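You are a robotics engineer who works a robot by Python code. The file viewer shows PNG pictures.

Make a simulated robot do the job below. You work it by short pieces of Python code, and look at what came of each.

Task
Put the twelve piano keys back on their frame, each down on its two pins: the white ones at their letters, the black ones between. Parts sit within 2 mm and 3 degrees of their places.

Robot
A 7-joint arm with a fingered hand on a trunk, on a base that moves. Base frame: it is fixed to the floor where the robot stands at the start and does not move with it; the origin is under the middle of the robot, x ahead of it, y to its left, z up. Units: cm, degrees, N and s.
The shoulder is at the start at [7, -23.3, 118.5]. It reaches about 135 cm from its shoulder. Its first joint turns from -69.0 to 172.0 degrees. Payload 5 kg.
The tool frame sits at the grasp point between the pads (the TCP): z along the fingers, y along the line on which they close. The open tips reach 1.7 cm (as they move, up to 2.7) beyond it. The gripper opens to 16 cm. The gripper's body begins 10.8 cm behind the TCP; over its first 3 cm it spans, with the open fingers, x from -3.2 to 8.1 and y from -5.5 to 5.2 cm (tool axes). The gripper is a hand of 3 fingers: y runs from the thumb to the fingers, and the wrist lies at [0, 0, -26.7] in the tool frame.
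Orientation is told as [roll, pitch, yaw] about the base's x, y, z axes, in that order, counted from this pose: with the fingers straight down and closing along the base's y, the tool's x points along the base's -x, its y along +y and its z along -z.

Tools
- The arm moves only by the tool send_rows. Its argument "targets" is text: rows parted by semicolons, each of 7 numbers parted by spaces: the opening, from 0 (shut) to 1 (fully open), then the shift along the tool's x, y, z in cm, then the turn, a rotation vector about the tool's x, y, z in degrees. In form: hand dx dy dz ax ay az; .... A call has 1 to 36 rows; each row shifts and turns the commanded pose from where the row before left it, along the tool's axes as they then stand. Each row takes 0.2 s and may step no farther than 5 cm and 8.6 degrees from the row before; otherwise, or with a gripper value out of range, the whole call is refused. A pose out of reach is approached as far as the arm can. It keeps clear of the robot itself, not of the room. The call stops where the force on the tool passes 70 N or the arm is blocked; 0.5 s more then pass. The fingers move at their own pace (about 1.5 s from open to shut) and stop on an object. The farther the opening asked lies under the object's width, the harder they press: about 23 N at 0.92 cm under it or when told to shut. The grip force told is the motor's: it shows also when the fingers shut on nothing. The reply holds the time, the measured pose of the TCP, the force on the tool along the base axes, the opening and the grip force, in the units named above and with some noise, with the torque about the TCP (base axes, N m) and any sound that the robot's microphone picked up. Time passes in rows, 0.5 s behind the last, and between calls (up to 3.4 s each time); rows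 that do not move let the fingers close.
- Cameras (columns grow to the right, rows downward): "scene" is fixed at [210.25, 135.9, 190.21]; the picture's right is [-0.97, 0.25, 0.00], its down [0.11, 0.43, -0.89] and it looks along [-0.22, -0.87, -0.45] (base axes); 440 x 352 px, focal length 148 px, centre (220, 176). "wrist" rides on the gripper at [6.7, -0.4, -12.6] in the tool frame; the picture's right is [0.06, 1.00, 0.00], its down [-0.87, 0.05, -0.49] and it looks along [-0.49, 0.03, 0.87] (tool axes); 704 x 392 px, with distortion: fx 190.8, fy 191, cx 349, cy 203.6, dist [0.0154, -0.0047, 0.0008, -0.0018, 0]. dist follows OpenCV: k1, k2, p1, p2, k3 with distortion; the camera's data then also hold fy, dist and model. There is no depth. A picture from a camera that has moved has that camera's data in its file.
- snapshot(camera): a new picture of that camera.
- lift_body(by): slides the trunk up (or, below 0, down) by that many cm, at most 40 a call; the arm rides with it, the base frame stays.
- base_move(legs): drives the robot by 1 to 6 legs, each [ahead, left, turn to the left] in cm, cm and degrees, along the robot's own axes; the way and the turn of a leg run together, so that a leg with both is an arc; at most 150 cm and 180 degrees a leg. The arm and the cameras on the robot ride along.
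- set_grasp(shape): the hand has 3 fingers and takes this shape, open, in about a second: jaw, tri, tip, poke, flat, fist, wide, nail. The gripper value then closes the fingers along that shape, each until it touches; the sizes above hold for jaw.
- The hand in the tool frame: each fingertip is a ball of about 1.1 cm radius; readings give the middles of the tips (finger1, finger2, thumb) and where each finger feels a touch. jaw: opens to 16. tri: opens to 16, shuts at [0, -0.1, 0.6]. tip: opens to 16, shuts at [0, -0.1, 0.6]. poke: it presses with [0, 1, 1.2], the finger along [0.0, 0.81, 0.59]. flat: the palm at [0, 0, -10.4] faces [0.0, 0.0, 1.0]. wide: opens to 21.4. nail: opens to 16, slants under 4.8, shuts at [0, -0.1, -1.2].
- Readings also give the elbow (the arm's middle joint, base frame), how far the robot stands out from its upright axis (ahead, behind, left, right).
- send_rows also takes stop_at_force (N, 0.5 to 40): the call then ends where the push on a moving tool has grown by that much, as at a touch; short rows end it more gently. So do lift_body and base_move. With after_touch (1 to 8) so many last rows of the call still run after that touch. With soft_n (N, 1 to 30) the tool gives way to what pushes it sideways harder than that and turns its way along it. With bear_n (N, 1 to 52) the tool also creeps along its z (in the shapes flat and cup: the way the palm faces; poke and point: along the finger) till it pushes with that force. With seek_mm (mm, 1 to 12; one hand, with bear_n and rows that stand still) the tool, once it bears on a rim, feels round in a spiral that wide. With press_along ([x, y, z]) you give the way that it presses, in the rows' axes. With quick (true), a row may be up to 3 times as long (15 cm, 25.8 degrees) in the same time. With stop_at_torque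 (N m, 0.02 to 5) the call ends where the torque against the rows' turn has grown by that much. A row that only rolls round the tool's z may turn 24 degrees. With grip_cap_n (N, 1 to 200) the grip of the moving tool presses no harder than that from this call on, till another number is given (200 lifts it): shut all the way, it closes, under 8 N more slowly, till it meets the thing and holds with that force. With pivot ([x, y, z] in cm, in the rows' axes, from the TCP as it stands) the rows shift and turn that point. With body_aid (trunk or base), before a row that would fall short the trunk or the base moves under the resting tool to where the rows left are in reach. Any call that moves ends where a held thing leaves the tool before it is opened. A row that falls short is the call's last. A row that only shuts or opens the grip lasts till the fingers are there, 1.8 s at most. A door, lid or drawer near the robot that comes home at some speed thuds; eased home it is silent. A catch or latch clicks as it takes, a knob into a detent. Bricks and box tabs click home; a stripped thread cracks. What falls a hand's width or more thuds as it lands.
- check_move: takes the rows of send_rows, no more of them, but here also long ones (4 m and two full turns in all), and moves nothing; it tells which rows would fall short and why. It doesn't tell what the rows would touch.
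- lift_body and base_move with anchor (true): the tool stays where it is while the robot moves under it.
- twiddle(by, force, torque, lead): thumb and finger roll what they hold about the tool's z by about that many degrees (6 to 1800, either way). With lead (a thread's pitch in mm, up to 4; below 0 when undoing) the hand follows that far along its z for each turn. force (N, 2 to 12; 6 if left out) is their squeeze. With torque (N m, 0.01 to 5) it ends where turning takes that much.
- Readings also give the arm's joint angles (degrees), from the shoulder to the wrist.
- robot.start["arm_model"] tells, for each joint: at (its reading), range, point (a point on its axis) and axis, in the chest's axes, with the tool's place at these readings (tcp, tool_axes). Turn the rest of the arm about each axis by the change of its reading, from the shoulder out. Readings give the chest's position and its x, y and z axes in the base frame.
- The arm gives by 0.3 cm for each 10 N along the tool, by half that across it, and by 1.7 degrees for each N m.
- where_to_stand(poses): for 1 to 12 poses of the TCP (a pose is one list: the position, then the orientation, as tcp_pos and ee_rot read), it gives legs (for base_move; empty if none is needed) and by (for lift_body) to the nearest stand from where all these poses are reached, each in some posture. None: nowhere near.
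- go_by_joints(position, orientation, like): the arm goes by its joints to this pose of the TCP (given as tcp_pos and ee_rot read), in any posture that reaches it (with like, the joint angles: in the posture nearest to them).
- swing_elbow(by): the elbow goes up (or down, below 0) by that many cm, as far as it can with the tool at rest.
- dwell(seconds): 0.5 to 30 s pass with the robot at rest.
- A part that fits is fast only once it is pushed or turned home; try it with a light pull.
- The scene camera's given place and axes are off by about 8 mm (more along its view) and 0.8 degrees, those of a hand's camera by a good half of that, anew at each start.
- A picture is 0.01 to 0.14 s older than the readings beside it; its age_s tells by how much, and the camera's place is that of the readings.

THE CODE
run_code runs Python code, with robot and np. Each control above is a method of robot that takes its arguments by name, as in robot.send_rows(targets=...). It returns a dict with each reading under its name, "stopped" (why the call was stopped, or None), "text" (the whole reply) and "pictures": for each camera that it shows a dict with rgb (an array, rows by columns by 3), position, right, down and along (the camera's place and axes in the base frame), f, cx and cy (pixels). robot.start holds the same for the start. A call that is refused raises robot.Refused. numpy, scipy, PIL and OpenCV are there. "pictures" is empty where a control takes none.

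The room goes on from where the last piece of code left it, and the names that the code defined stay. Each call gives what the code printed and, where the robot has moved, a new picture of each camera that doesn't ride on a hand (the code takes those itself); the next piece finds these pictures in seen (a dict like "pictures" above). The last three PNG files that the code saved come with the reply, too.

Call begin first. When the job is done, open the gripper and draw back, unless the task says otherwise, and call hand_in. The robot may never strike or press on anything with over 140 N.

Request:
begin()

```text
The code runs in /workdir/runs/start0.
clock: 0.0
tcp_pos: [67.94, 14.18, 103.1]
ee_rot: [0.1, 0.2, 0.0]
contact_force: [-0.3, 0.2, -0.8]
moment: [0.01, 0.01, 0.02]
width: 15.99
grasp_force: 0.1
shape: jaw
fingertips: [[1.52, 9.05, 0.69], [-1.52, 9.01, 0.65], [-0.07, -9.27, 0.43]]
joint angles: [115.0, 8.2, -96.8, 98.3, -83.3, 23.8, 90.0]
elbow: [57.92, -27.71, 141.93]
trunk travel left (down, up): [-57.5, 36.5]
robot x, y, heading: [0.16, -0.06, 0.1]
stands out: [72.9, 28.0, 28.0, 34.5]
chest position: [0.54, -0.17, 118.49]
chest axes: [[1.0, 0.0, -0.0048], [0.0, 1.0, 0.0016], [0.0048, -0.0016, 1.0]]
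at 0 s; pictures: scene
```

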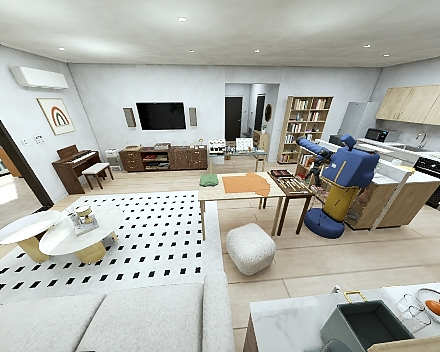

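```python
from PIL import Image
import cv2, json
print(robot.start.keys())
print(robot.start['arm_model'])
r=robot.snapshot(camera='wrist')
print(r['text'])
p=r['pictures']['wrist']
print({k:v for k,v in p.items() if k!='rgb'})
Image.fromarray(p['rgb']).resize((1408,784),Image.LANCZOS).save('w.png')
s=robot.start['pictures']['scene']['rgb']
Image.fromarray(s[120:260,180:380]).resize((1200,840),Image.LANCZOS).save('s.png')
```

```text
dict_keys(['stopped', 'text', 'clock', 'tcp_pos', 'ee_rot', 'contact_force', 'moment', 'width', 'grasp_force', 'shape', 'fingertips', 'joint angles', 'elbow', 'trunk travel left (down, up)', 'robot x, y, heading', 'stands out', 'chest position', 'chest axes', 'pictures', 'arm_model'])
{'at': [115.02, 8.22, -96.8, 98.31, -83.29, 23.82, 90.03], 'range': [[-66.0, 170.0], [-23.0, 147.0], [-147.0, 147.0], [2.0, 144.0], [-84.0, 84.0], [-115.0, 115.0], [-172.0, 172.0]], 'point': [[6.44, -14.34, 0.11], [6.44, -23.14, 0.12], [21.51, -25.53, 7.25], [57.37, -27.42, 23.7], [62.82, 14.7, 20.64], [66.7, 14.68, 12.05], [66.75, 14.67, 6.55]], 'axis': [[0.0, -1.0, 0.0016], [0.4272, -0.0014, -0.9042], [0.8949, -0.1423, 0.423], [-0.4089, 0.1187, 0.9048], [0.9113, 0.0013, 0.4117], [-0.0005, 1.0, -0.0022], [0.0085, -0.0022, -1.0]], 'slides': [False, False, False, False, False, False, False], 'tcp': [66.93, 14.63, -14.62], 'tool_axes': [[-1.0, 0.0, -0.0085], [0.0, 1.0, -0.0022], [0.0085, -0.0022, -1.0]]}
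taken
{'position': array([ 61.35,  13.84, 115.76]), 'right': array([-6.290e-02,  9.981e-01,  9.000e-04]), 'down': array([0.8697, 0.0544, 0.4905]), 'along': array([ 0.4895,  0.0317, -0.8714]), 'f': 190.8, 'cx': 349.0, 'cy': 203.6, 'fy': 191.0, 'dist': array([ 0.0154, -0.0047,  0.0008, -0.0018,  0.    ]), 'model': 'radial', 'age_s': 0.039}
at 0 s; pictures: w.png, s.png
```

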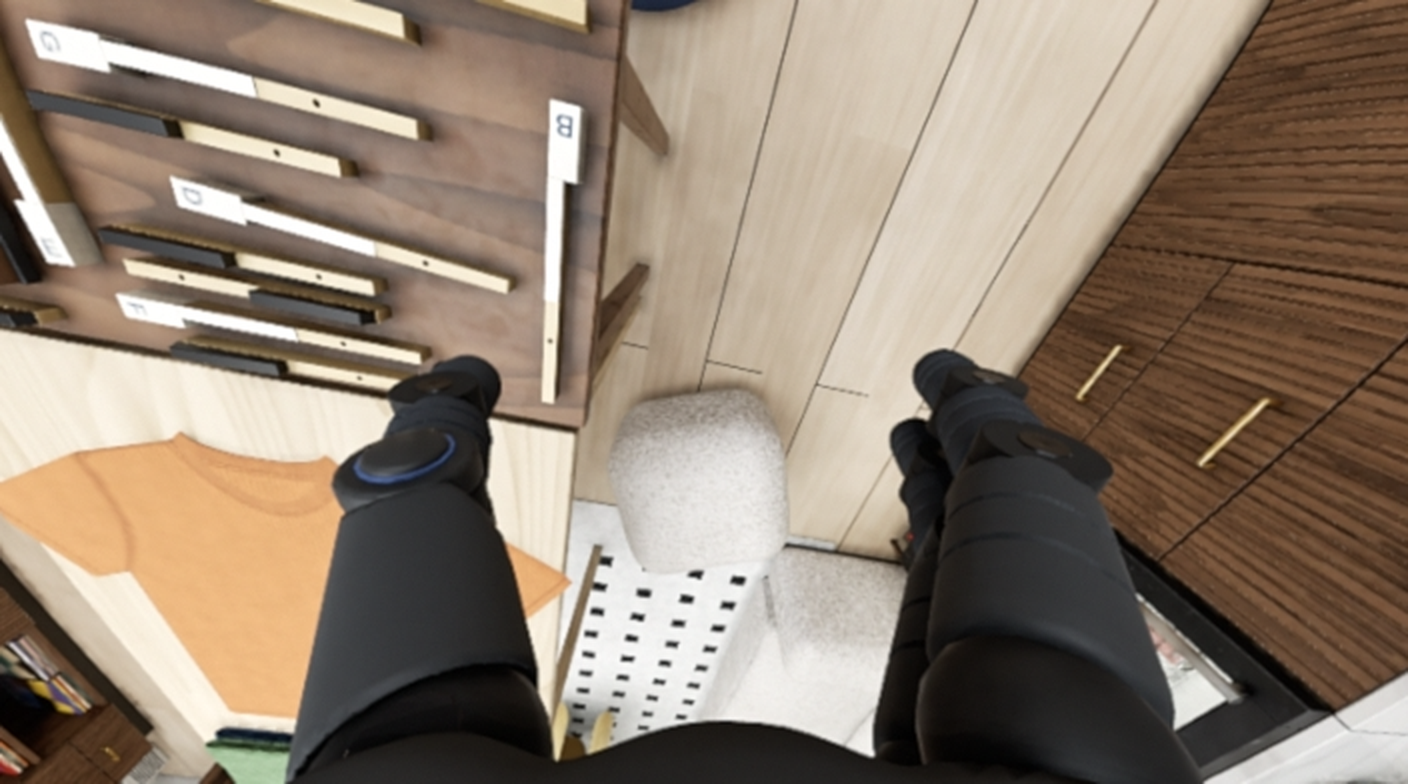

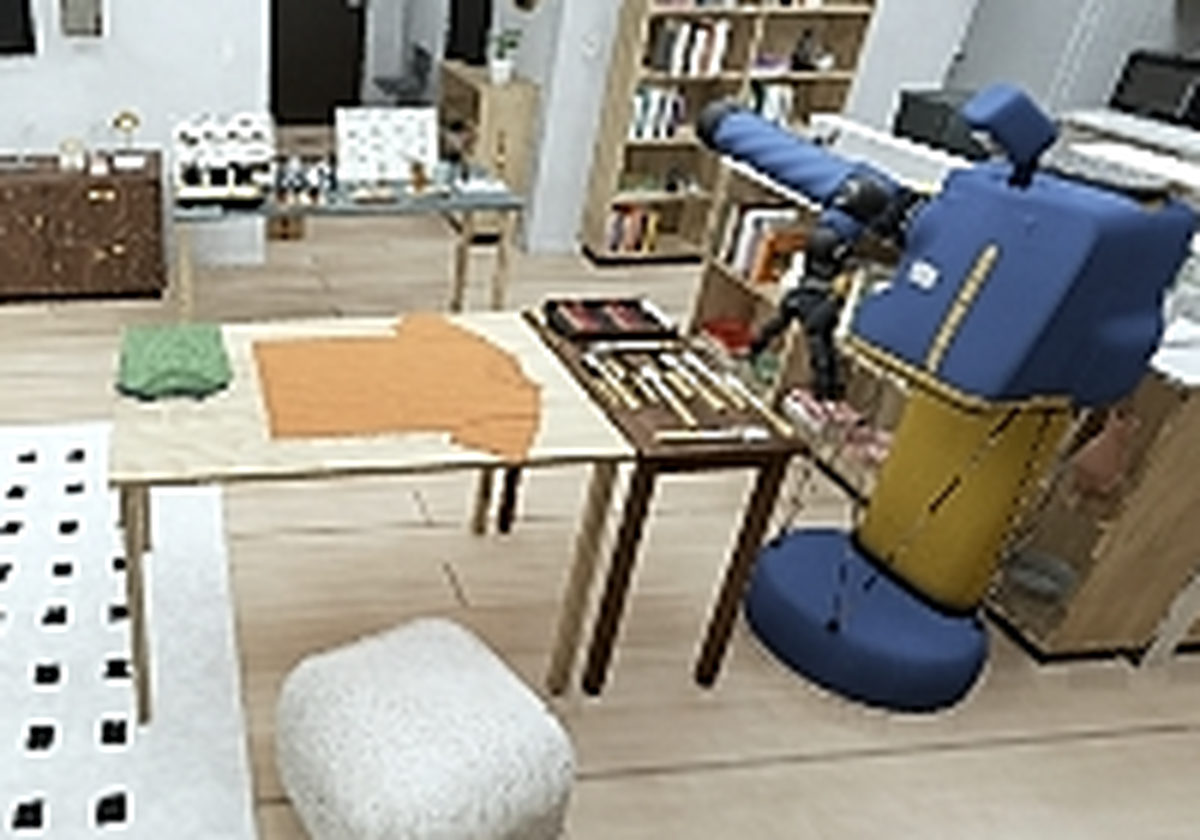

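```python
from scipy.spatial.transform import Rotation as Rot
import pickle, time
R0=np.diag([-1.,1,-1])
def Rm(rpy): return Rot.from_euler('xyz',rpy,degrees=True).as_matrix()@R0
def rpy(R): return Rot.from_matrix(R@R0.T).as_euler('xyz',degrees=True)
S={'last':robot.start,'hand':1.0}
def upd(r):
    if 'tcp_pos' in r: S['last']=r
    return r
def pose():
    r=S['last']; return np.array(r['tcp_pos'],float),Rm(r['ee_rot'])
def rows_to(p0,Ra,p1,Rb,hand,step=4.0,astep=7.0,n=None):
    rv=Rot.from_matrix(Ra.T@Rb).as_rotvec()
    ang=np.degrees(np.linalg.norm(rv)); d=np.linalg.norm(p1-p0)
    if n is None: n=max(1,int(np.ceil(d/step)),int(np.ceil(ang/astep)))
    out=[];R=Ra.copy()
    for i in range(n):
        dp=R.T@((p1-p0)/n); a=np.degrees(rv)/n
        out.append([hand,*dp,*a]); R=R@Rot.from_rotvec(rv/n).as_matrix()
    return out
def fmt(rows): return '; '.join(' '.join('%.4f'%v for v in r) for r in rows)
def brief(r):
    print('t',r.get('clock'),'pos',r.get('tcp_pos'),'rot',r.get('ee_rot'),'F',r.get('contact_force'),'M',r.get('moment'),'w',r.get('width'),'g',r.get('grasp_force'),'stop',r.get('stopped'))
def go(p,o=None,hand=None,step=4.0,astep=7.0,quiet=False,**kw):
    if hand is None: hand=S['hand']
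    S['hand']=hand
    p0,Ra=pose(); Rb=Ra if o is None else (Rm(o) if np.ndim(o)==1 else o)
    rows=rows_to(p0,Ra,np.array(p,float),Rb,hand,step,astep)
    for i in range(0,len(rows),36):
        r=upd(robot.send_rows(targets=fmt(rows[i:i+36]),**kw))
        if r['stopped']: break
    if not quiet: brief(r)
    return r
PICS={}
def snap(name,scale=2,save=True):
    r=robot.snapshot(camera='wrist'); p=dict(r['pictures']['wrist']); p['tcp']=pose(); PICS[name]=p
    if save: Image.fromarray(p['rgb']).resize((704*scale,392*scale),Image.LANCZOS).save(name+'.png')
    return p
r=go([66,-15,103],[0,0,0]); print(r['text']); print(r['pictures'].keys())
snap('a1')
```

```text
t 2.8 pos [65.52, -14.86, 103.2] rot [-0.1, -0.3, 0.1] F [-0.6, -0.7, -0.4] M [-0.02, -0.02, -0.02] w 16.0 g 0.1 stop None
clock: 2.8
tcp_pos: [65.52, -14.86, 103.2]
ee_rot: [-0.1, -0.3, 0.1]
contact_force: [-0.6, -0.7, -0.4]
moment: [-0.02, -0.02, -0.02]
width: 16.0
grasp_force: 0.1
shape: jaw
fingertips: [[1.49, 9.01, 0.48], [-1.47, 8.93, 0.65], [-0.07, -9.27, 0.43]]
joint angles: [130.1, 34.0, -116.7, 118.4, -72.3, 26.8, 80.8]
elbow: [45.26, -52.07, 148.5]
joints allow a turn about the tool's z of: [90.0, -260.0]
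trunk travel left (down, up): [-57.5, 36.5]
robot x, y, heading: [0.16, -0.06, 0.1]
stands out: [71.1, 28.0, 28.0, 61.8]
chest position: [0.48, -0.41, 118.5]
chest axes: [[1.0, -0.0001, -0.004], [0.0002, 1.0, 0.0035], [0.004, -0.0035, 1.0]]
dict_keys([])
at 3 s; pictures: scene, a1.png
```

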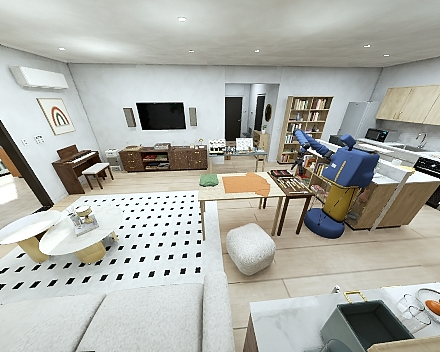

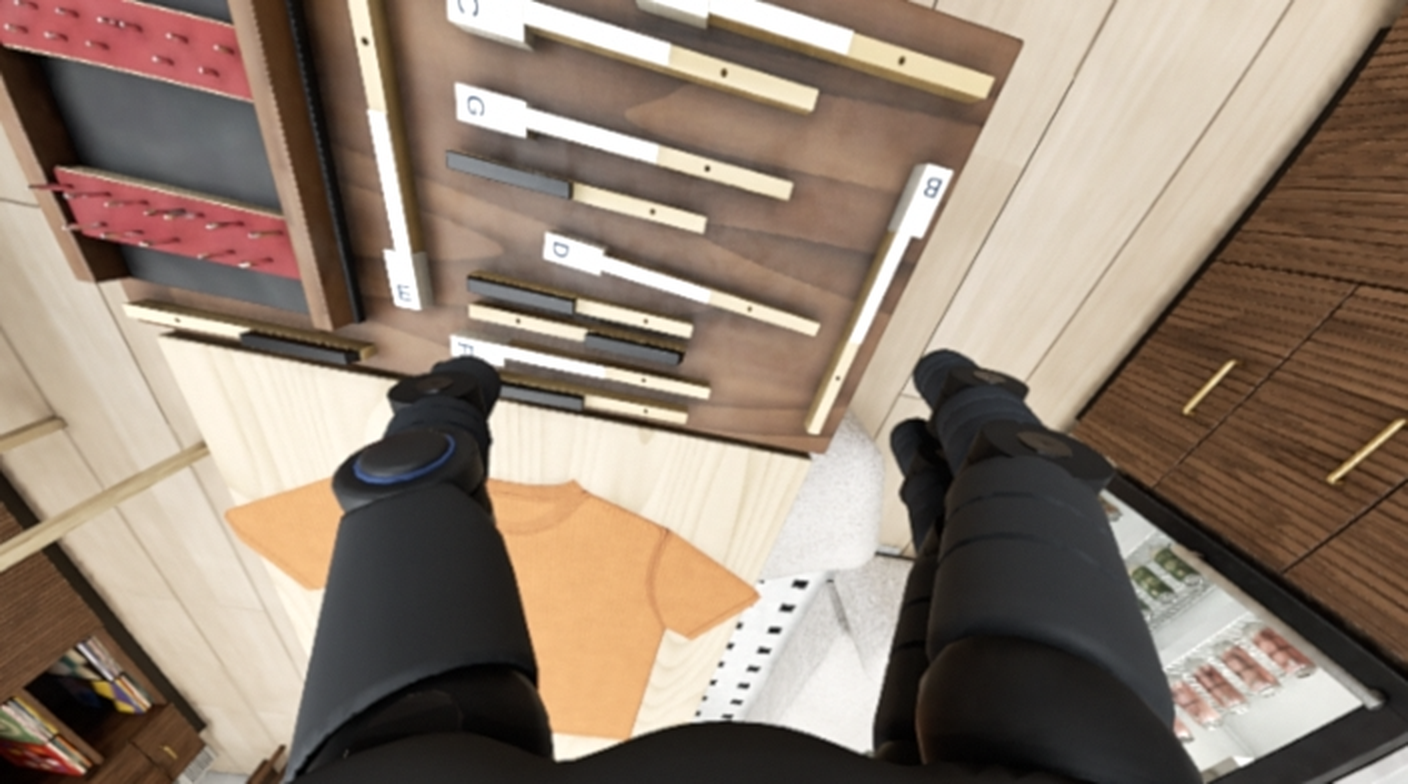

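```python
r=go([55,-20,103],[0,20,0]); snap('a2')
r=go([55,-55,103],[0,20,0]); snap('a3'); print(r['text'])
```

```text
t 4.0 pos [55.26, -19.59, 103.12] rot [-0.1, 19.7, -0.3] F [0.1, -0.4, 1.0] M [0.02, -0.02, 0.01] w 16.0 g 0.1 stop None
t 5.9 pos [55.23, -43.36, 102.8] rot [0.3, 20.3, -0.3] F [-0.1, 0.1, -0.1] M [0.0, 0.03, 0.03] w 16.0 g 0.2 stop None
clock: 5.9
tcp_pos: [55.23, -43.36, 102.8]
ee_rot: [0.3, 20.3, -0.3]
contact_force: [-0.1, 0.1, -0.1]
moment: [0.0, 0.03, 0.03]
width: 16.0
grasp_force: 0.2
shape: jaw
fingertips: [[1.49, 9.01, 0.48], [-1.47, 8.93, 0.65], [-0.07, -9.27, 0.43]]
joint angles: [146.7, 49.1, -146.4, 115.8, -83.6, 42.0, 45.6]
elbow: [30.83, -64.35, 148.9]
out of reach, approached as far as the arm can: row 6 (row 6: joint 3, 5 at its end (1 is at the shoulder); short by 0.4 cm and 0.0 degrees)
joints allow a turn about the tool's z of: [120.0, -210.0]
trunk travel left (down, up): [-57.5, 36.5]
robot x, y, heading: [0.16, -0.06, 0.1]
stands out: [70.9, 28.0, 28.0, 75.3]
chest position: [0.46, -0.56, 118.52]
chest axes: [[1.0, -0.0001, -0.0036], [0.0001, 1.0, 0.0046], [0.0036, -0.0046, 1.0]]
at 6 s; pictures: scene, a2.png, a3.png
```

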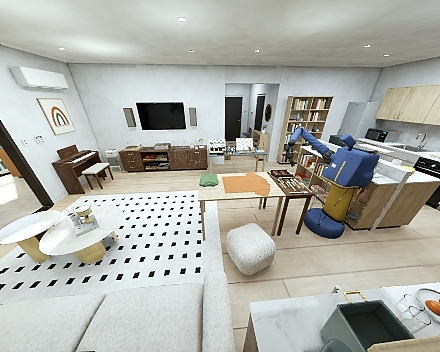

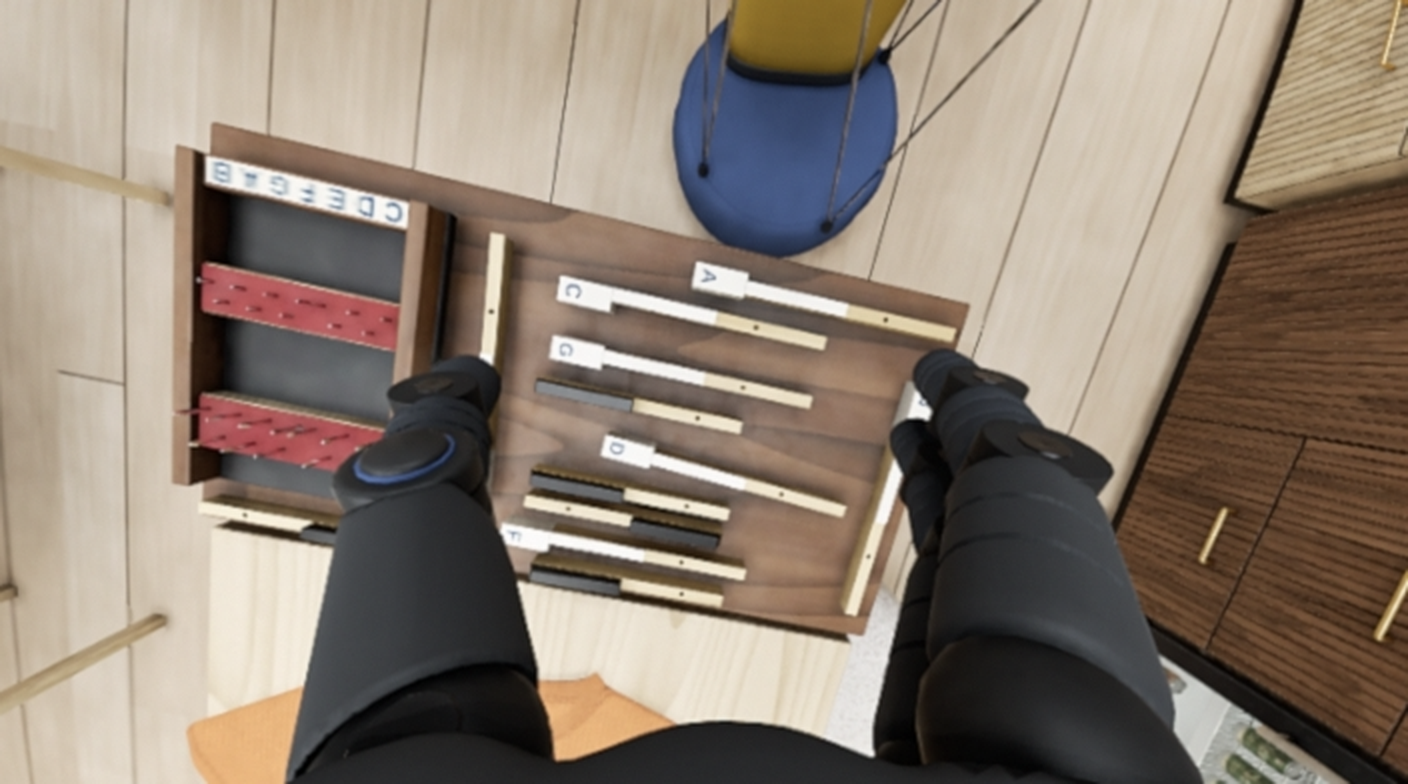

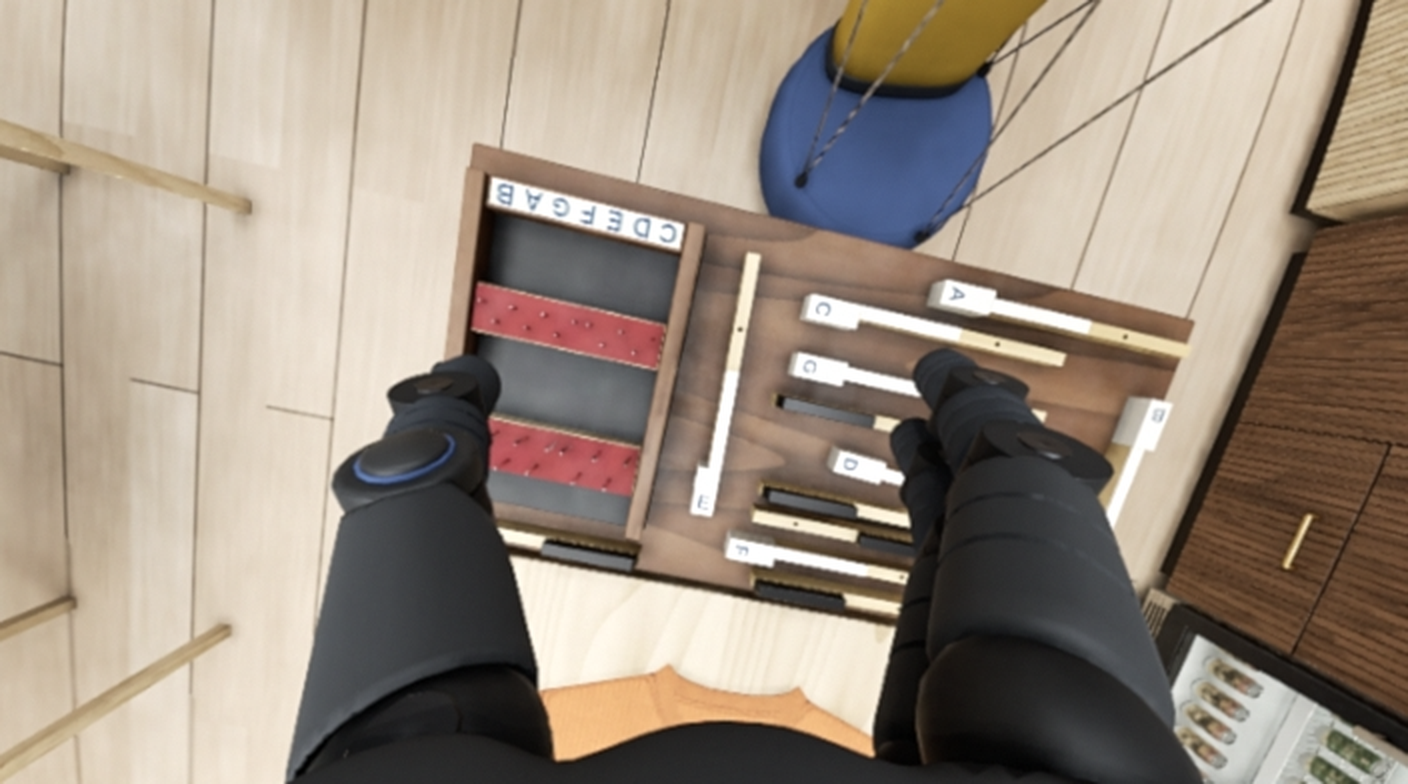

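```python
def KD(p): return np.array([[p['f'],0,p['cx']],[0,p['fy'],p['cy']],[0,0,1.]]),np.array(p['dist'],float)
def camR(p):
    M=np.array([p['right'],p['down'],p['along']],float).T
    u,_,vt=np.linalg.svd(M); return u@vt
def ray(p,uv):
    K,D=KD(p); n=cv2.undistortPoints(np.array(uv,float).reshape(-1,1,2),K,D).reshape(-1,2)
    d=np.c_[n,np.ones(len(n))]@camR(p).T
    return d/np.linalg.norm(d,axis=1)[:,None]
def proj(p,X):
    K,D=KD(p); X=np.array(X,float).reshape(-1,3); Xc=(X-p['position'])@camR(p)
    x=Xc[:,0]/Xc[:,2];y=Xc[:,1]/Xc[:,2]; r2=x*x+y*y
    k=1+D[0]*r2+D[1]*r2*r2
    xd=x*k+2*D[2]*x*y+D[3]*(r2+2*x*x); yd=y*k+D[2]*(r2+2*y*y)+2*D[3]*x*y
    uv=np.c_[K[0,0]*xd+K[0,2],K[1,1]*yd+K[1,2]]
    uv[(Xc[:,2]<0.5)|(r2>6)]=-1e4
    return uv
def onz(p,uv,z):
    d=ray(p,uv); t=(z-p['position'][2])/d[:,2]; return p['position']+d*t[:,None]
def tri(obs):
    A=np.zeros((3,3));b=np.zeros(3)
    for n,uv in obs:
        p=PICS[n]; d=ray(p,uv)[0]; M=np.eye(3)-np.outer(d,d); A+=M;b+=M@p['position']
    X=np.linalg.solve(A,b)
    return X,[np.round(proj(PICS[n],X)[0]-uv,1) for n,uv in obs]
h=lambda u,v,s=2:np.array([(u+.5)/s-.5,(v+.5)/s-.5])
np.set_printoptions(precision=2,suppress=True,linewidth=160)
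print('corner',tri([('a1',h(1021,41)),('a2',h(968,303)),('a3',h(1193,321))]))
print('corner far right',tri([('a2',h(213,123)),('a3',h(474,144))]))
print('Chole',tri([('a1',h(724,73)),('a2',h(755,327)),('a3',h(997,344))]))
print('Ahole',tri([('a1',h(901,61)),('a2',h(885,320)),('a3',h(1125,337))]))
print('Ehole',tri([('a1',h(365,41)),('a2',h(492,311)),('a3',h(740,328))]))
print('letter C',tri([('a2',h(394,212)),('a3',h(668,233))]))
print('letter B',tri([('a2',h(221,172)),('a3',h(505,193))]))
print('cheek',tri([('a2',h(177,146)),('a3',h(468,168))]))
```

```text
corner (array([47.86,  8.05, 77.46]), [array([ 0. , -0.8]), array([0.4, 0.6]), array([-0.3, -0.1])])
corner far right (array([ 35.95, -64.64,  77.25]), [array([0.1, 0.2]), array([-0. , -0.2])])
Chole (array([ 51.49, -13.94,  79.66]), [array([-0.6, -1. ]), array([0.7, 0.3]), array([-0.4,  0.2])])
Ahole (array([50.11, -1.37, 79.7 ]), [array([-0.4, -0.5]), array([0.5, 0.2]), array([-0.3,  0.1])])
Ehole (array([ 51.39, -39.14,  79.5 ]), [array([-0.6, -1.3]), array([0.3, 0.2]), array([-0.2,  0.5])])
letter C (array([ 43.62, -46.23,  81.26]), [array([-0., -0.]), array([-0.,  0.])])
letter B (array([ 41.33, -60.15,  81.21]), [array([-0.1, -0.2]), array([0. , 0.2])])
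cheek (array([ 39.73, -62.9 ,  81.66]), [array([0. , 0.1]), array([-0. , -0.1])])
at 6 s; pictures: none, as the robot has not moved
```

```python
def ortho(p,z,xr,yr,res=0.05,origin=(0,0),yaw=0,grid=None,interp=cv2.INTER_CUBIC):
    # picture: up=+x', left=+y'
    xs=np.arange(xr[1],xr[0],-res); ys=np.arange(yr[1],yr[0],-res)
    Y,X=np.meshgrid(ys,xs); c,s=np.cos(np.radians(yaw)),np.sin(np.radians(yaw))
    P=np.c_[origin[0]+c*X.ravel()-s*Y.ravel(),origin[1]+s*X.ravel()+c*Y.ravel(),np.full(X.size,z)]
    uv=proj(p,P).astype(np.float32).reshape(*X.shape,2)
    im=cv2.remap(np.ascontiguousarray(p['rgb']),uv[...,0],uv[...,1],interp)
    if grid:
        for x in np.arange(np.ceil(xr[0]/grid)*grid,xr[1],grid):
            r=int(round((xr[1]-x)/res)); im[r:r+1,::4]=(0,255,255); cv2.putText(im,'%g'%round(x,2),(2,r-2),0,0.45,(0,255,0),1)
        for y in np.arange(np.ceil(yr[0]/grid)*grid,yr[1],grid):
            q=int(round((yr[1]-y)/res)); im[::4,q:q+1]=(0,255,255); cv2.putText(im,'%g'%round(y,2),(q+2,12),0,0.45,(0,255,0),1)
    return im
def sv(im,n): Image.fromarray(im).save(n+'.png')
sv(ortho(PICS['a2'],79.6,(32,88),(-70,14),0.06,grid=5),'o1')
sv(ortho(PICS['a3'],79.6,(32,88),(-70,14),0.06,grid=5),'o2')
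sv(ortho(PICS['a1'],79.6,(32,88),(-70,14),0.06,grid=5),'o3')
```

```text
at 6 s; pictures: o1.png, o2.png, o3.png
```

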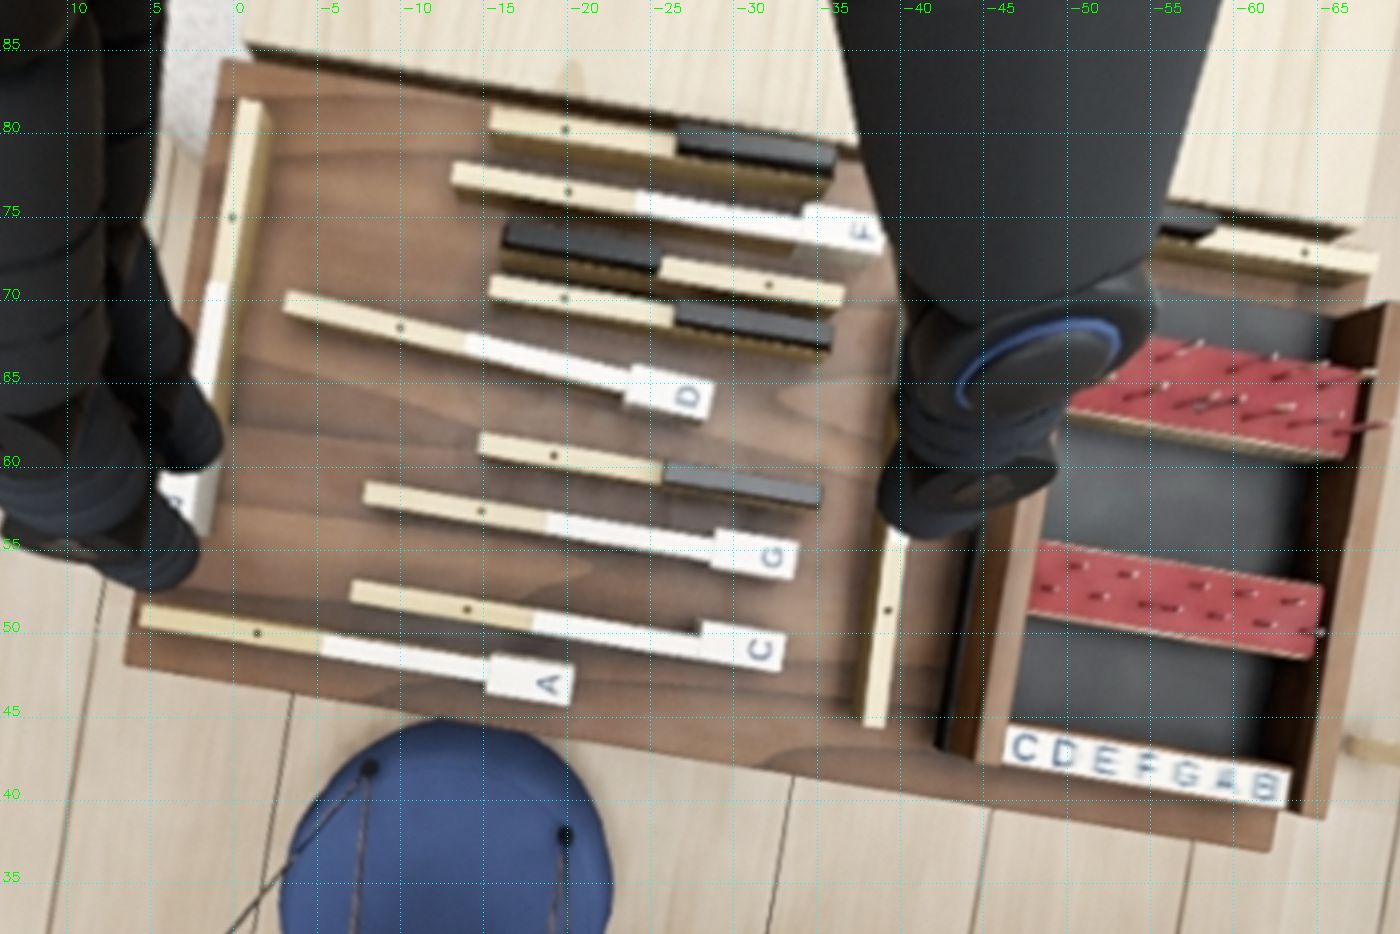

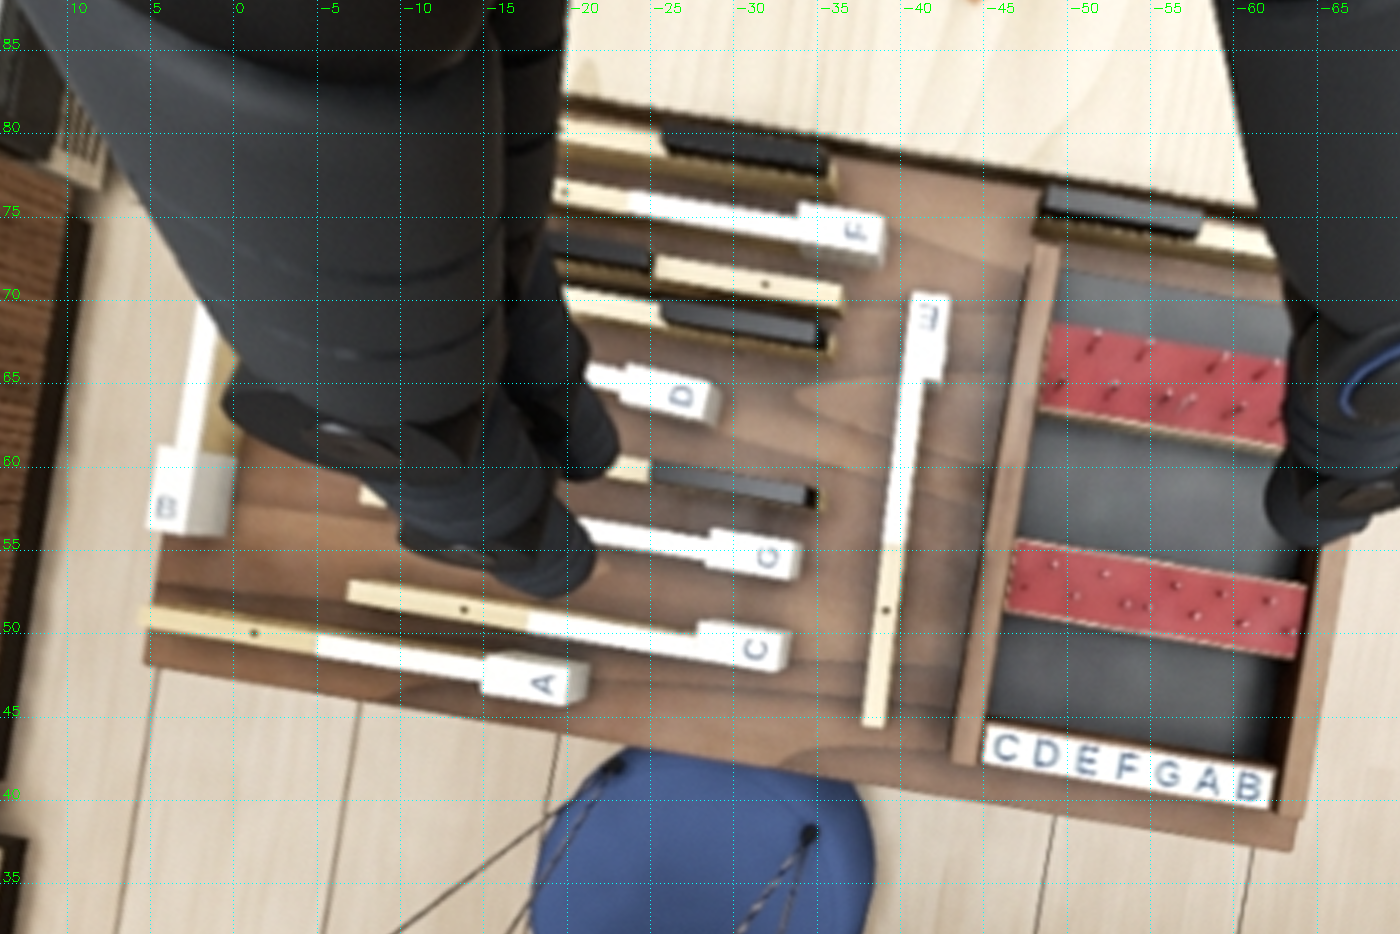

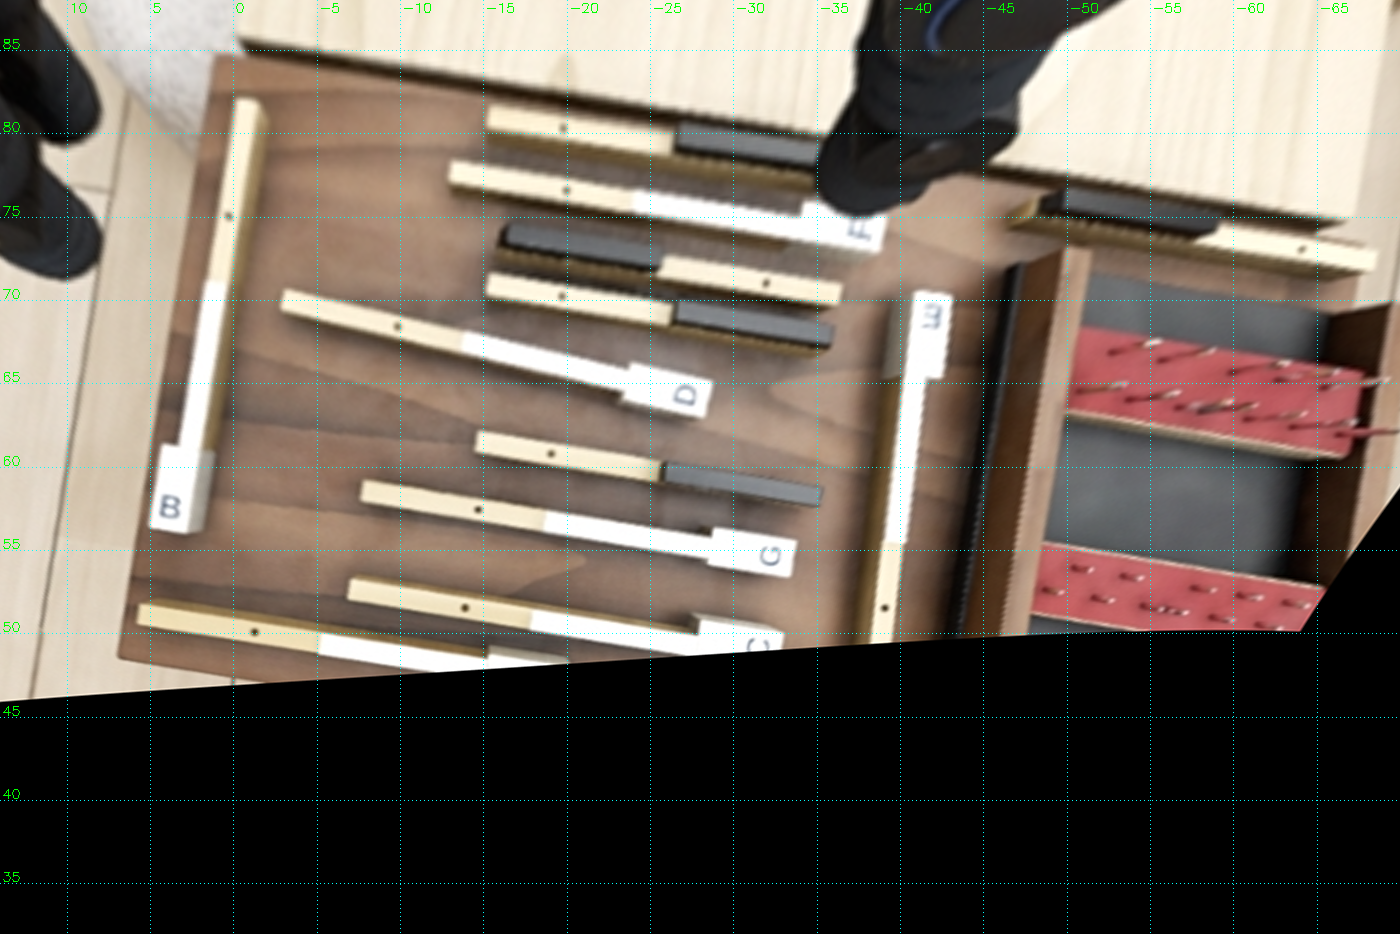

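```python
from scipy.optimize import least_squares
AM=robot.start['arm_model']
q_at=np.array(AM['at']);q_rng=np.array(AM['range']);q_pt=np.array(AM['point']);q_ax=np.array(AM['axis']);q_ax=q_ax/np.linalg.norm(q_ax,axis=1)[:,None]
T_ax=np.array(AM['tool_axes']).T
def fk(q):
    R=np.eye(3);t=np.zeros(3);el=None
    for i in range(7):
        if i==3: el=R@q_pt[3]+t
        Ri=Rot.from_rotvec(q_ax[i]*np.radians(q[i]-q_at[i])).as_matrix()
        t=t+R@(q_pt[i]-Ri@q_pt[i]);R=R@Ri
    return R@np.array(AM['tcp'])+t,R@T_ax,el
r=S['last'];p_,R_,e_=fk(r['joint angles']);C=np.array(r['chest axes']).T
print(C@p_+r['chest position'],rpy(C@R_),r['tcp_pos'],r['ee_rot'])
def ik(p,R,chest,head=0,q0=None):
    Rz=Rot.from_euler('z',head,degrees=True).as_matrix()
    pc=Rz.T@(np.array(p)-chest);Rc=Rz.T@R
    mid=q_rng.mean(1);hr=(q_rng[:,1]-q_rng[:,0])/2
    def f(q):
        a,b,_=fk(q); u=(q-mid)/hr
        return np.r_[(a-pc),50*Rot.from_matrix(Rc.T@b).as_rotvec(),0.3*(u[:6]**4)]
    s=least_squares(f,np.array(q0 if q0 is not None else q_at,float),max_nfev=40)
    return s.x,np.abs(s.fun[:6]).max()
for ch,hd in [((0.5,-0.2,118.5),0),((-4,-25,118.5),-9),((-14,-23,118.5),-9),((-4,-25,135),-9),((-4,-25,105),-9),((-4,-10,118.5),-30)]:
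    print(ch,hd)
    for p in [(55,-62,82),(57,-48,82),(55,-55,100),(49,-8,80),(69,1,80),(79,-26,80),(74,-57,80)]:
        q,e=ik(p,Rm([0,0,0]),np.array(ch),hd); print('  ',p,np.round(q),round(e,2))
```

```text
[ 54.68 -43.3  103.12] [ 0.18 20.05 -0.16] [55.23, -43.36, 102.8] [0.3, 20.3, -0.3]
(0.5, -0.2, 118.5) 0
   (55, -62, 82) [ 118.   84. -122.  113.  -85.    1.   29.] 0.01
   (57, -48, 82) [ 120.   72. -128.  123.  -78.    3.   48.] 0.0
   (55, -55, 100) [ 156.   72. -146.  120.  -89.   18.   39.] 0.01
   (49, -8, 80) [ 110.   27. -119.  137.  -63.   -1.  106.] 0.0
   (69, 1, 80) [ 108.   17. -119.  108.  -63.   10.   89.] 0.0
   (79, -26, 80) [ 108.   38. -122.   99.  -67.   11.   59.] 0.0
   (74, -57, 80) [ 111.   61. -125.   93.  -73.    9.   30.] 0.0
(-4, -25, 118.5) -9
   (55, -62, 82) [ 113.   47. -123.  120.  -69.    6.   61.] 0.0
   (57, -48, 82) [ 112.   33. -121.  120.  -65.    7.   75.] 0.0
   (55, -55, 100) [ 132.   39. -124.  122.  -69.   24.   69.] 0.0
   (49, -8, 80) [ 108.   -8. -111.  111.  -62.   10.  108.] 0.0
   (69, 1, 80) [ 104.  -18. -113.   74.  -67.   20.   84.] 0.0
   (79, -26, 80) [ 105.    3. -119.   80.  -64.   20.   69.] 0.0
   (74, -57, 80) [ 107.   30. -122.   93.  -66.   14.   52.] 0.0
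(-14, -23, 118.5) -9
   (55, -62, 82) [ 111.   42. -123.  106.  -68.   10.   52.] 0.0
   (57, -48, 82) [ 110.   30. -121.  106.  -65.   12.   65.] 0.0
   (55, -55, 100) [ 129.   34. -126.  108.  -69.   26.   59.] 0.0
   (49, -8, 80) [ 108.   -6. -113.  100.  -62.   13.   96.] 0.0
   (69, 1, 80) [ 101.  -21. -117.   56.  -69.   26.   70.] 0.01
   (79, -26, 80) [ 102.   -3. -122.   59.  -67.   27.   55.] 0.0
   (74, -57, 80) [ 104.   23. -123.   74.  -67.   20.   42.] 0.0
(-4, -25, 135) -9
   (55, -62, 82) [  93.   47. -117.  114.  -66.   -8.   55.] 0.0
   (57, -48, 82) [  94.   33. -118.  113.  -64.   -7.   69.] 0.0
   (55, -55, 100) [ 114.   41. -122.  122.  -67.    7.   69.] 0.0
   (49, -8, 80) [  90.   -8. -115.  103.  -65.   -5.  101.] 0.0
   (69, 1, 80) [  86.  -19. -112.   65.  -69.    6.   76.] 0.0
   (79, -26, 80) [  90.    2. -116.   72.  -65.    8.   62.] 0.0
   (74, -57, 80) [  91.   30. -116.   86.  -64.    2.   47.] 0.0
(-4, -25, 105) -9
   (55, -62, 82) [ 129.   46. -127.  121.  -70.   19.   61.] 0.0
   (57, -48, 82) [ 126.   32. -121.  121.  -66.   20.   76.] 0.0
   (55, -55, 100) [ 145.   36. -126.  117.  -71.   38.   64.] 0.0
   (49, -8, 80) [ 122.   -5. -107.  112.  -59.   23.  110.] 0.0
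   (69, 1, 80) [ 117.  -18. -113.   76.  -65.   32.   86.] 0.0
   (79, -26, 80) [ 116.    2. -121.   81.  -64.   31.   70.] 0.0
   (74, -57, 80) [ 120.   29. -126.   95.  -68.   24.   53.] 0.0
(-4, -10, 118.5) -30
   (55, -62, 82) [ 110.   30. -122.  101.  -66.   13.   39.] 0.0
   (57, -48, 82) [ 110.   20. -120.  105.  -63.   13.   54.] 0.0
   (55, -55, 100) [ 127.   25. -123.  105.  -66.   28.   47.] 0.0
   (49, -8, 80) [ 108.  -12. -109.  111.  -63.    9.   92.] 0.0
   (69, 1, 80) [ 103.  -26. -109.   73.  -69.   18.   71.] 0.01
   (79, -26, 80) [ 103.  -12. -118.   67.  -66.   24.   51.] 0.0
   (74, -57, 80) [ 104.   10. -122.   72.  -66.   22.   32.] 0.0
at 6 s; pictures: none, as the robot has not moved
```

```python
keys0={'A':(49,-7,-99),'C':(50.5,-19.5,-99),'G':(56.5,-20.5,-99),'k4':(59.5,-26,-99),'D':(67,-16,-104),'k3':(69,-26,-99),'F':(75.5,-26,-99),'k1':(79,-26,-99),'frameB':(55,-62,171),'frameC':(57,-48,171)}
def ik7(p,R,chest,head,q7):
    Rz=Rot.from_euler('z',head,degrees=True).as_matrix()
    pc=Rz.T@(np.array(p)-chest);Rc=Rz.T@R
    def f(q):
        a,b,_=fk(np.r_[q,q7]); return np.r_[(a-pc),50*Rot.from_matrix(Rc.T@b).as_rotvec()]
    s=least_squares(f,np.array([105,30,-120,110,-66,5.]),max_nfev=40)
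    return s.x,np.abs(s.fun).max()
for ch,hd in [((-3,-15,125),-9),((-3,-30,125),-9)]:
    print(ch,hd)
    for k,(x,y,th) in keys0.items():
        q,e=ik((x,y,80),Rm([0,0,0]),np.array(ch),hd)
        print('  ',k,np.round(q),'J7 needed',np.round((q[6]-th+180)%360-180))
        if th<0:
            for q7 in (165,-165):
                q,e=ik7((x,y,80),Rm([0,0,th]),np.array(ch),hd,q7)
                ok=e<0.01 and np.all(q>q_rng[:6,0]) and np.all(q<q_rng[:6,1]); print('        ',q7,ok,np.round(q))
```

```text
(-3, -15, 125) -9
   A [ 103.    0. -115.  117.  -62.    1.  105.] J7 needed -156.0
         165 False [  61.    9.  -70.   97. -103.  -20.]
         -165 False [  70.    6.  -82.  112. -102.  -15.]
   C [ 103.   13. -118.  122.  -62.   -2.   96.] J7 needed -165.0
         165 False [  61.   23.  -69.  109. -103.  -17.]
         -165 True [ 102.   14. -117.  122.  -64.   -2.]
   G [ 103.   14. -118.  115.  -62.    1.   89.] J7 needed -172.0
         165 False [  65.   21.  -70.  103. -103.  -17.]
         -165 True [ 118.    3. -139.  117.  -37.    7.]
   k4 [ 102.   20. -119.  113.  -63.    2.   82.] J7 needed -179.0
         165 False [  67.   24.  -71.  104. -103.  -16.]
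         -165 False [ 125.   -5. -155.  116.  -18.   11.]
   D [ 102.    8. -118.   99.  -63.    8.   81.] J7 needed -175.0
         165 False [  68.   10.  -70.   85. -103.  -20.]
         -165 True [ 115.   -2. -138.  101.  -38.   17.]
   k3 [ 101.   17. -119.  100.  -63.    7.   73.] J7 needed 172.0
         165 False [ 82.  21. -89.  96. -89.  -8.]
         -165 False [ 124.  -10. -162.  103.  -10.   21.]
   F [ 100.   14. -119.   89.  -64.   11.   67.] J7 needed 166.0
         165 True [ 100.   14. -117.   89.  -65.   10.]
         -165 False [ 122.  -12. -165.   94.   -7.   27.]
   k1 [ 100.   12. -119.   83.  -64.   13.   63.] J7 needed 162.0
         165 True [ 103.   10. -125.   84.  -58.   16.]
         -165 False [ 120.  -13. -167.   89.   -5.   30.]
   frameB [ 103.   57. -121.  115.  -69.   -1.   47.] J7 needed -124.0
   frameC [ 103.   43. -120.  117.  -67.   -1.   63.] J7 needed -108.0
(-3, -30, 125) -9
   A [ 100.  -14. -111.  103.  -65.    5.  107.] J7 needed -154.0
         165 False [  63.  -12.  -72.   74. -103.  -25.]
         -165 False [  70.  -10.  -82.   96. -103.  -17.]
   C [ 102.   -2. -115.  113.  -62.    2.  104.] J7 needed -157.0
         165 False [  62.    5.  -71.   92. -103.  -21.]
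         -165 False [  71.    3.  -82.  108. -103.  -15.]
   G [ 102.   -1. -115.  107.  -62.    5.   97.] J7 needed -164.0
         165 False [  65.    4.  -72.   88. -103.  -20.]
         -165 True [ 100.    0. -113.  107.  -65.    4.]
   k4 [ 102.    5. -117.  107.  -62.    5.   91.] J7 needed -170.0
         165 False [  67.    9.  -72.   91. -103.  -19.]
         -165 True [ 111.   -1. -128.  108.  -48.   10.]
   D [ 100.   -6. -115.   89.  -64.   11.   86.] J7 needed -170.0
         165 False [  68.   -6.  -69.   68. -103.  -25.]
         -165 True [ 107.   -9. -124.   90.  -53.   16.]
   k3 [ 101.    3. -117.   93.  -63.   10.   81.] J7 needed -180.0
         165 False [  70.    5.  -72.   82. -103.  -21.]
         -165 True [ 117.  -10. -142.   97.  -31.   22.]
   F [ 100.    1. -117.   83.  -64.   13.   74.] J7 needed 173.0
         165 True [ 87.   4. -98.  79. -82.  -1.]
         -165 False [ 117.  -14. -149.   88.  -24.   29.]
   k1 [  99.   -1. -118.   76.  -65.   15.   70.] J7 needed 169.0
         165 True [  95.    1. -110.   75.  -71.   10.]
         -165 False [ 116.  -16. -152.   82.  -21.   33.]
   frameB [ 103.   43. -121.  120.  -67.   -2.   65.] J7 needed -106.0
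   frameC [ 103.   28. -119.  118.  -64.   -1.   78.] J7 needed -93.0
at 6 s; pictures: none, as the robot has not moved
```

```python
r=go([60,-20,105],[0,0,0])
r=upd(robot.base_move(legs=[[-4,-27,0],[0,0,-9]])); print(r['text'])
r=upd(robot.lift_body(by=5)); brief(r)
snap('b0')
```

```text
t 7.6 pos [59.66, -19.98, 105.14] rot [-0.5, 0.0, 0.4] F [0.3, 0.7, 0.0] M [0.0, 0.01, 0.0] w 16.0 g 0.1 stop None
clock: 10.8
tcp_pos: [52.09, -55.58, 104.92]
ee_rot: [-0.1, 0.0, -8.3]
contact_force: [0.4, -1.0, -1.3]
moment: [0.01, 0.02, -0.02]
width: 16.0
grasp_force: 0.0
shape: jaw
fingertips: [[1.49, 9.01, 0.48], [-1.47, 8.93, 0.65], [-0.07, -9.27, 0.43]]
joint angles: [141.5, 37.9, -126.3, 126.7, -66.2, 30.2, 81.9]
elbow: [24.59, -87.36, 153.05]
trunk travel left (down, up): [-57.5, 36.5]
robot x, y, heading: [-4.02, -27.19, -8.6]
stands out: [65.3, 28.0, 28.0, 65.7]
chest position: [-3.59, -27.41, 118.56]
chest axes: [[0.9886, -0.1507, -0.0033], [0.1507, 0.9886, 0.0042], [0.0027, -0.0046, 1.0]]
t 12.1 pos [52.09, -55.74, 109.82] rot [-0.1, 0.0, -8.2] F [0.0, -1.0, -0.6] M [0.02, -0.01, 0.01] w 16.0 g 0.0 stop None
at 12 s; pictures: scene, b0.png
```

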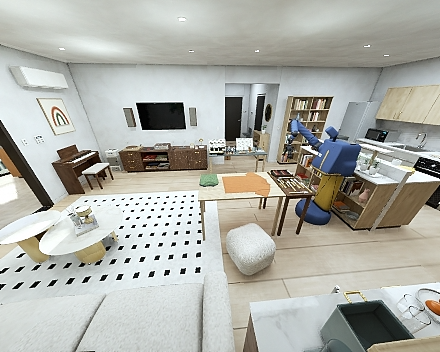

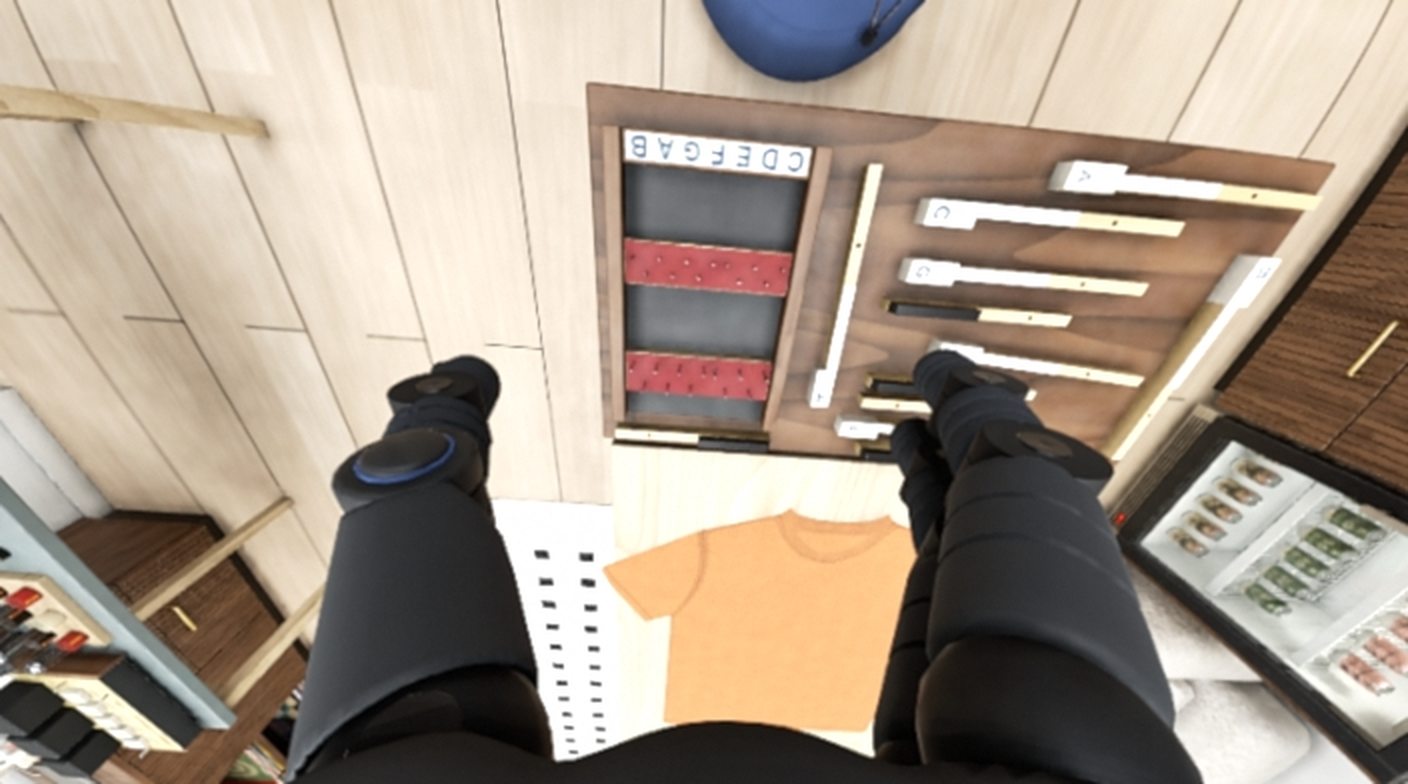

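```python
r=go([58,-55.5,88],[0,0,-9])
for i in range(5):
    r=upd(robot.dwell(seconds=0.5)); brief(r)
    rr=robot.snapshot(camera='wrist'); p=rr['pictures']['wrist']; print(p['position'],p['along']*100,p['right']*100,list(rr.keys()))
snap('c0')
r=go([58,-55.5,88],[0,0,81]); upd(robot.dwell(seconds=0.5)); snap('c1')
r=go([58,-55.5,88],[0,0,171]); upd(robot.dwell(seconds=0.5)); snap('c2'); print(r['text'])
```

```text
t 13.7 pos [58.2, -55.46, 88.36] rot [-0.1, 0.2, -8.8] F [0.1, 0.7, 0.3] M [0.0, 0.01, 0.02] w 16.0 g 0.0 stop None
t 14.2 pos [58.25, -55.45, 88.37] rot [-0.1, 0.0, -8.7] F [0.4, -0.7, -0.2] M [0.0, 0.0, -0.03] w 16.0 g 0.1 stop None
[ 51.45 -54.91 100.94] [ 49.13  -4.46 -86.98] [ 9.05 99.59  0.01] ['stopped', 'text', 'taken', 'pictures']
t 14.7 pos [58.23, -55.46, 88.4] rot [0.1, -0.1, -8.7] F [-0.3, -0.5, 0.8] M [0.03, 0.02, 0.01] w 16.0 g 0.0 stop None
[ 51.43 -54.92 100.97] [ 49.18  -4.47 -86.95] [ 9.07 99.59  0.01] ['stopped', 'text', 'taken', 'pictures']
t 15.2 pos [58.22, -55.46, 88.41] rot [0.1, -0.1, -8.7] F [0.1, -0.7, -0.5] M [0.0, 0.03, 0.03] w 16.0 g 0.1 stop None
[ 51.42 -54.92 100.97] [ 49.18  -4.47 -86.95] [ 9.08 99.59  0.01] ['stopped', 'text', 'taken', 'pictures']
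t 15.7 pos [58.22, -55.46, 88.41] rot [0.1, -0.1, -8.7] F [-0.5, 1.0, 0.5] M [0.0, -0.02, 0.03] w 16.0 g 0.0 stop None
[ 51.42 -54.92 100.97] [ 49.17  -4.47 -86.95] [ 9.07 99.59  0.01] ['stopped', 'text', 'taken', 'pictures']
t 16.2 pos [58.22, -55.46, 88.41] rot [0.1, -0.1, -8.7] F [-1.0, 0.1, 0.0] M [0.01, -0.01, 0.0] w 16.0 g 0.2 stop None
[ 51.42 -54.92 100.97] [ 49.18  -4.47 -86.95] [ 9.07 99.59  0.01] ['stopped', 'text', 'taken', 'pictures']
t 19.3 pos [57.76, -55.35, 87.83] rot [-0.1, 0.0, 80.8] F [0.2, -0.1, 0.3] M [0.03, -0.01, 0.0] w 16.0 g 0.1 stop None
t 22.8 pos [58.11, -55.55, 87.96] rot [0.0, -0.1, 171.0] F [0.3, 0.8, -0.1] M [-0.01, 0.01, 0.04] w 16.0 g 0.0 stop None
clock: 22.8
tcp_pos: [58.11, -55.55, 87.96]
ee_rot: [0.0, -0.1, 171.0]
contact_force: [0.3, 0.8, -0.1]
moment: [-0.01, 0.01, 0.04]
width: 16.0
grasp_force: 0.0
shape: jaw
fingertips: [[1.49, 9.01, 0.48], [-1.47, 8.93, 0.65], [-0.07, -9.27, 0.43]]
joint angles: [117.4, 36.1, -126.9, 120.3, -62.3, 9.0, -100.1]
elbow: [37.26, -87.91, 143.14]
joints allow a turn about the tool's z of: [270.0, -70.0]
trunk travel left (down, up): [-62.5, 31.5]
robot x, y, heading: [-4.02, -27.19, -8.5]
stands out: [74.5, 28.0, 28.0, 64.1]
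chest position: [-3.53, -27.58, 123.6]
chest axes: [[0.9887, -0.1501, -0.0043], [0.1501, 0.9887, 0.0039], [0.0037, -0.0045, 1.0]]
at 23 s; pictures: scene, c0.png, c1.png, c2.png
```

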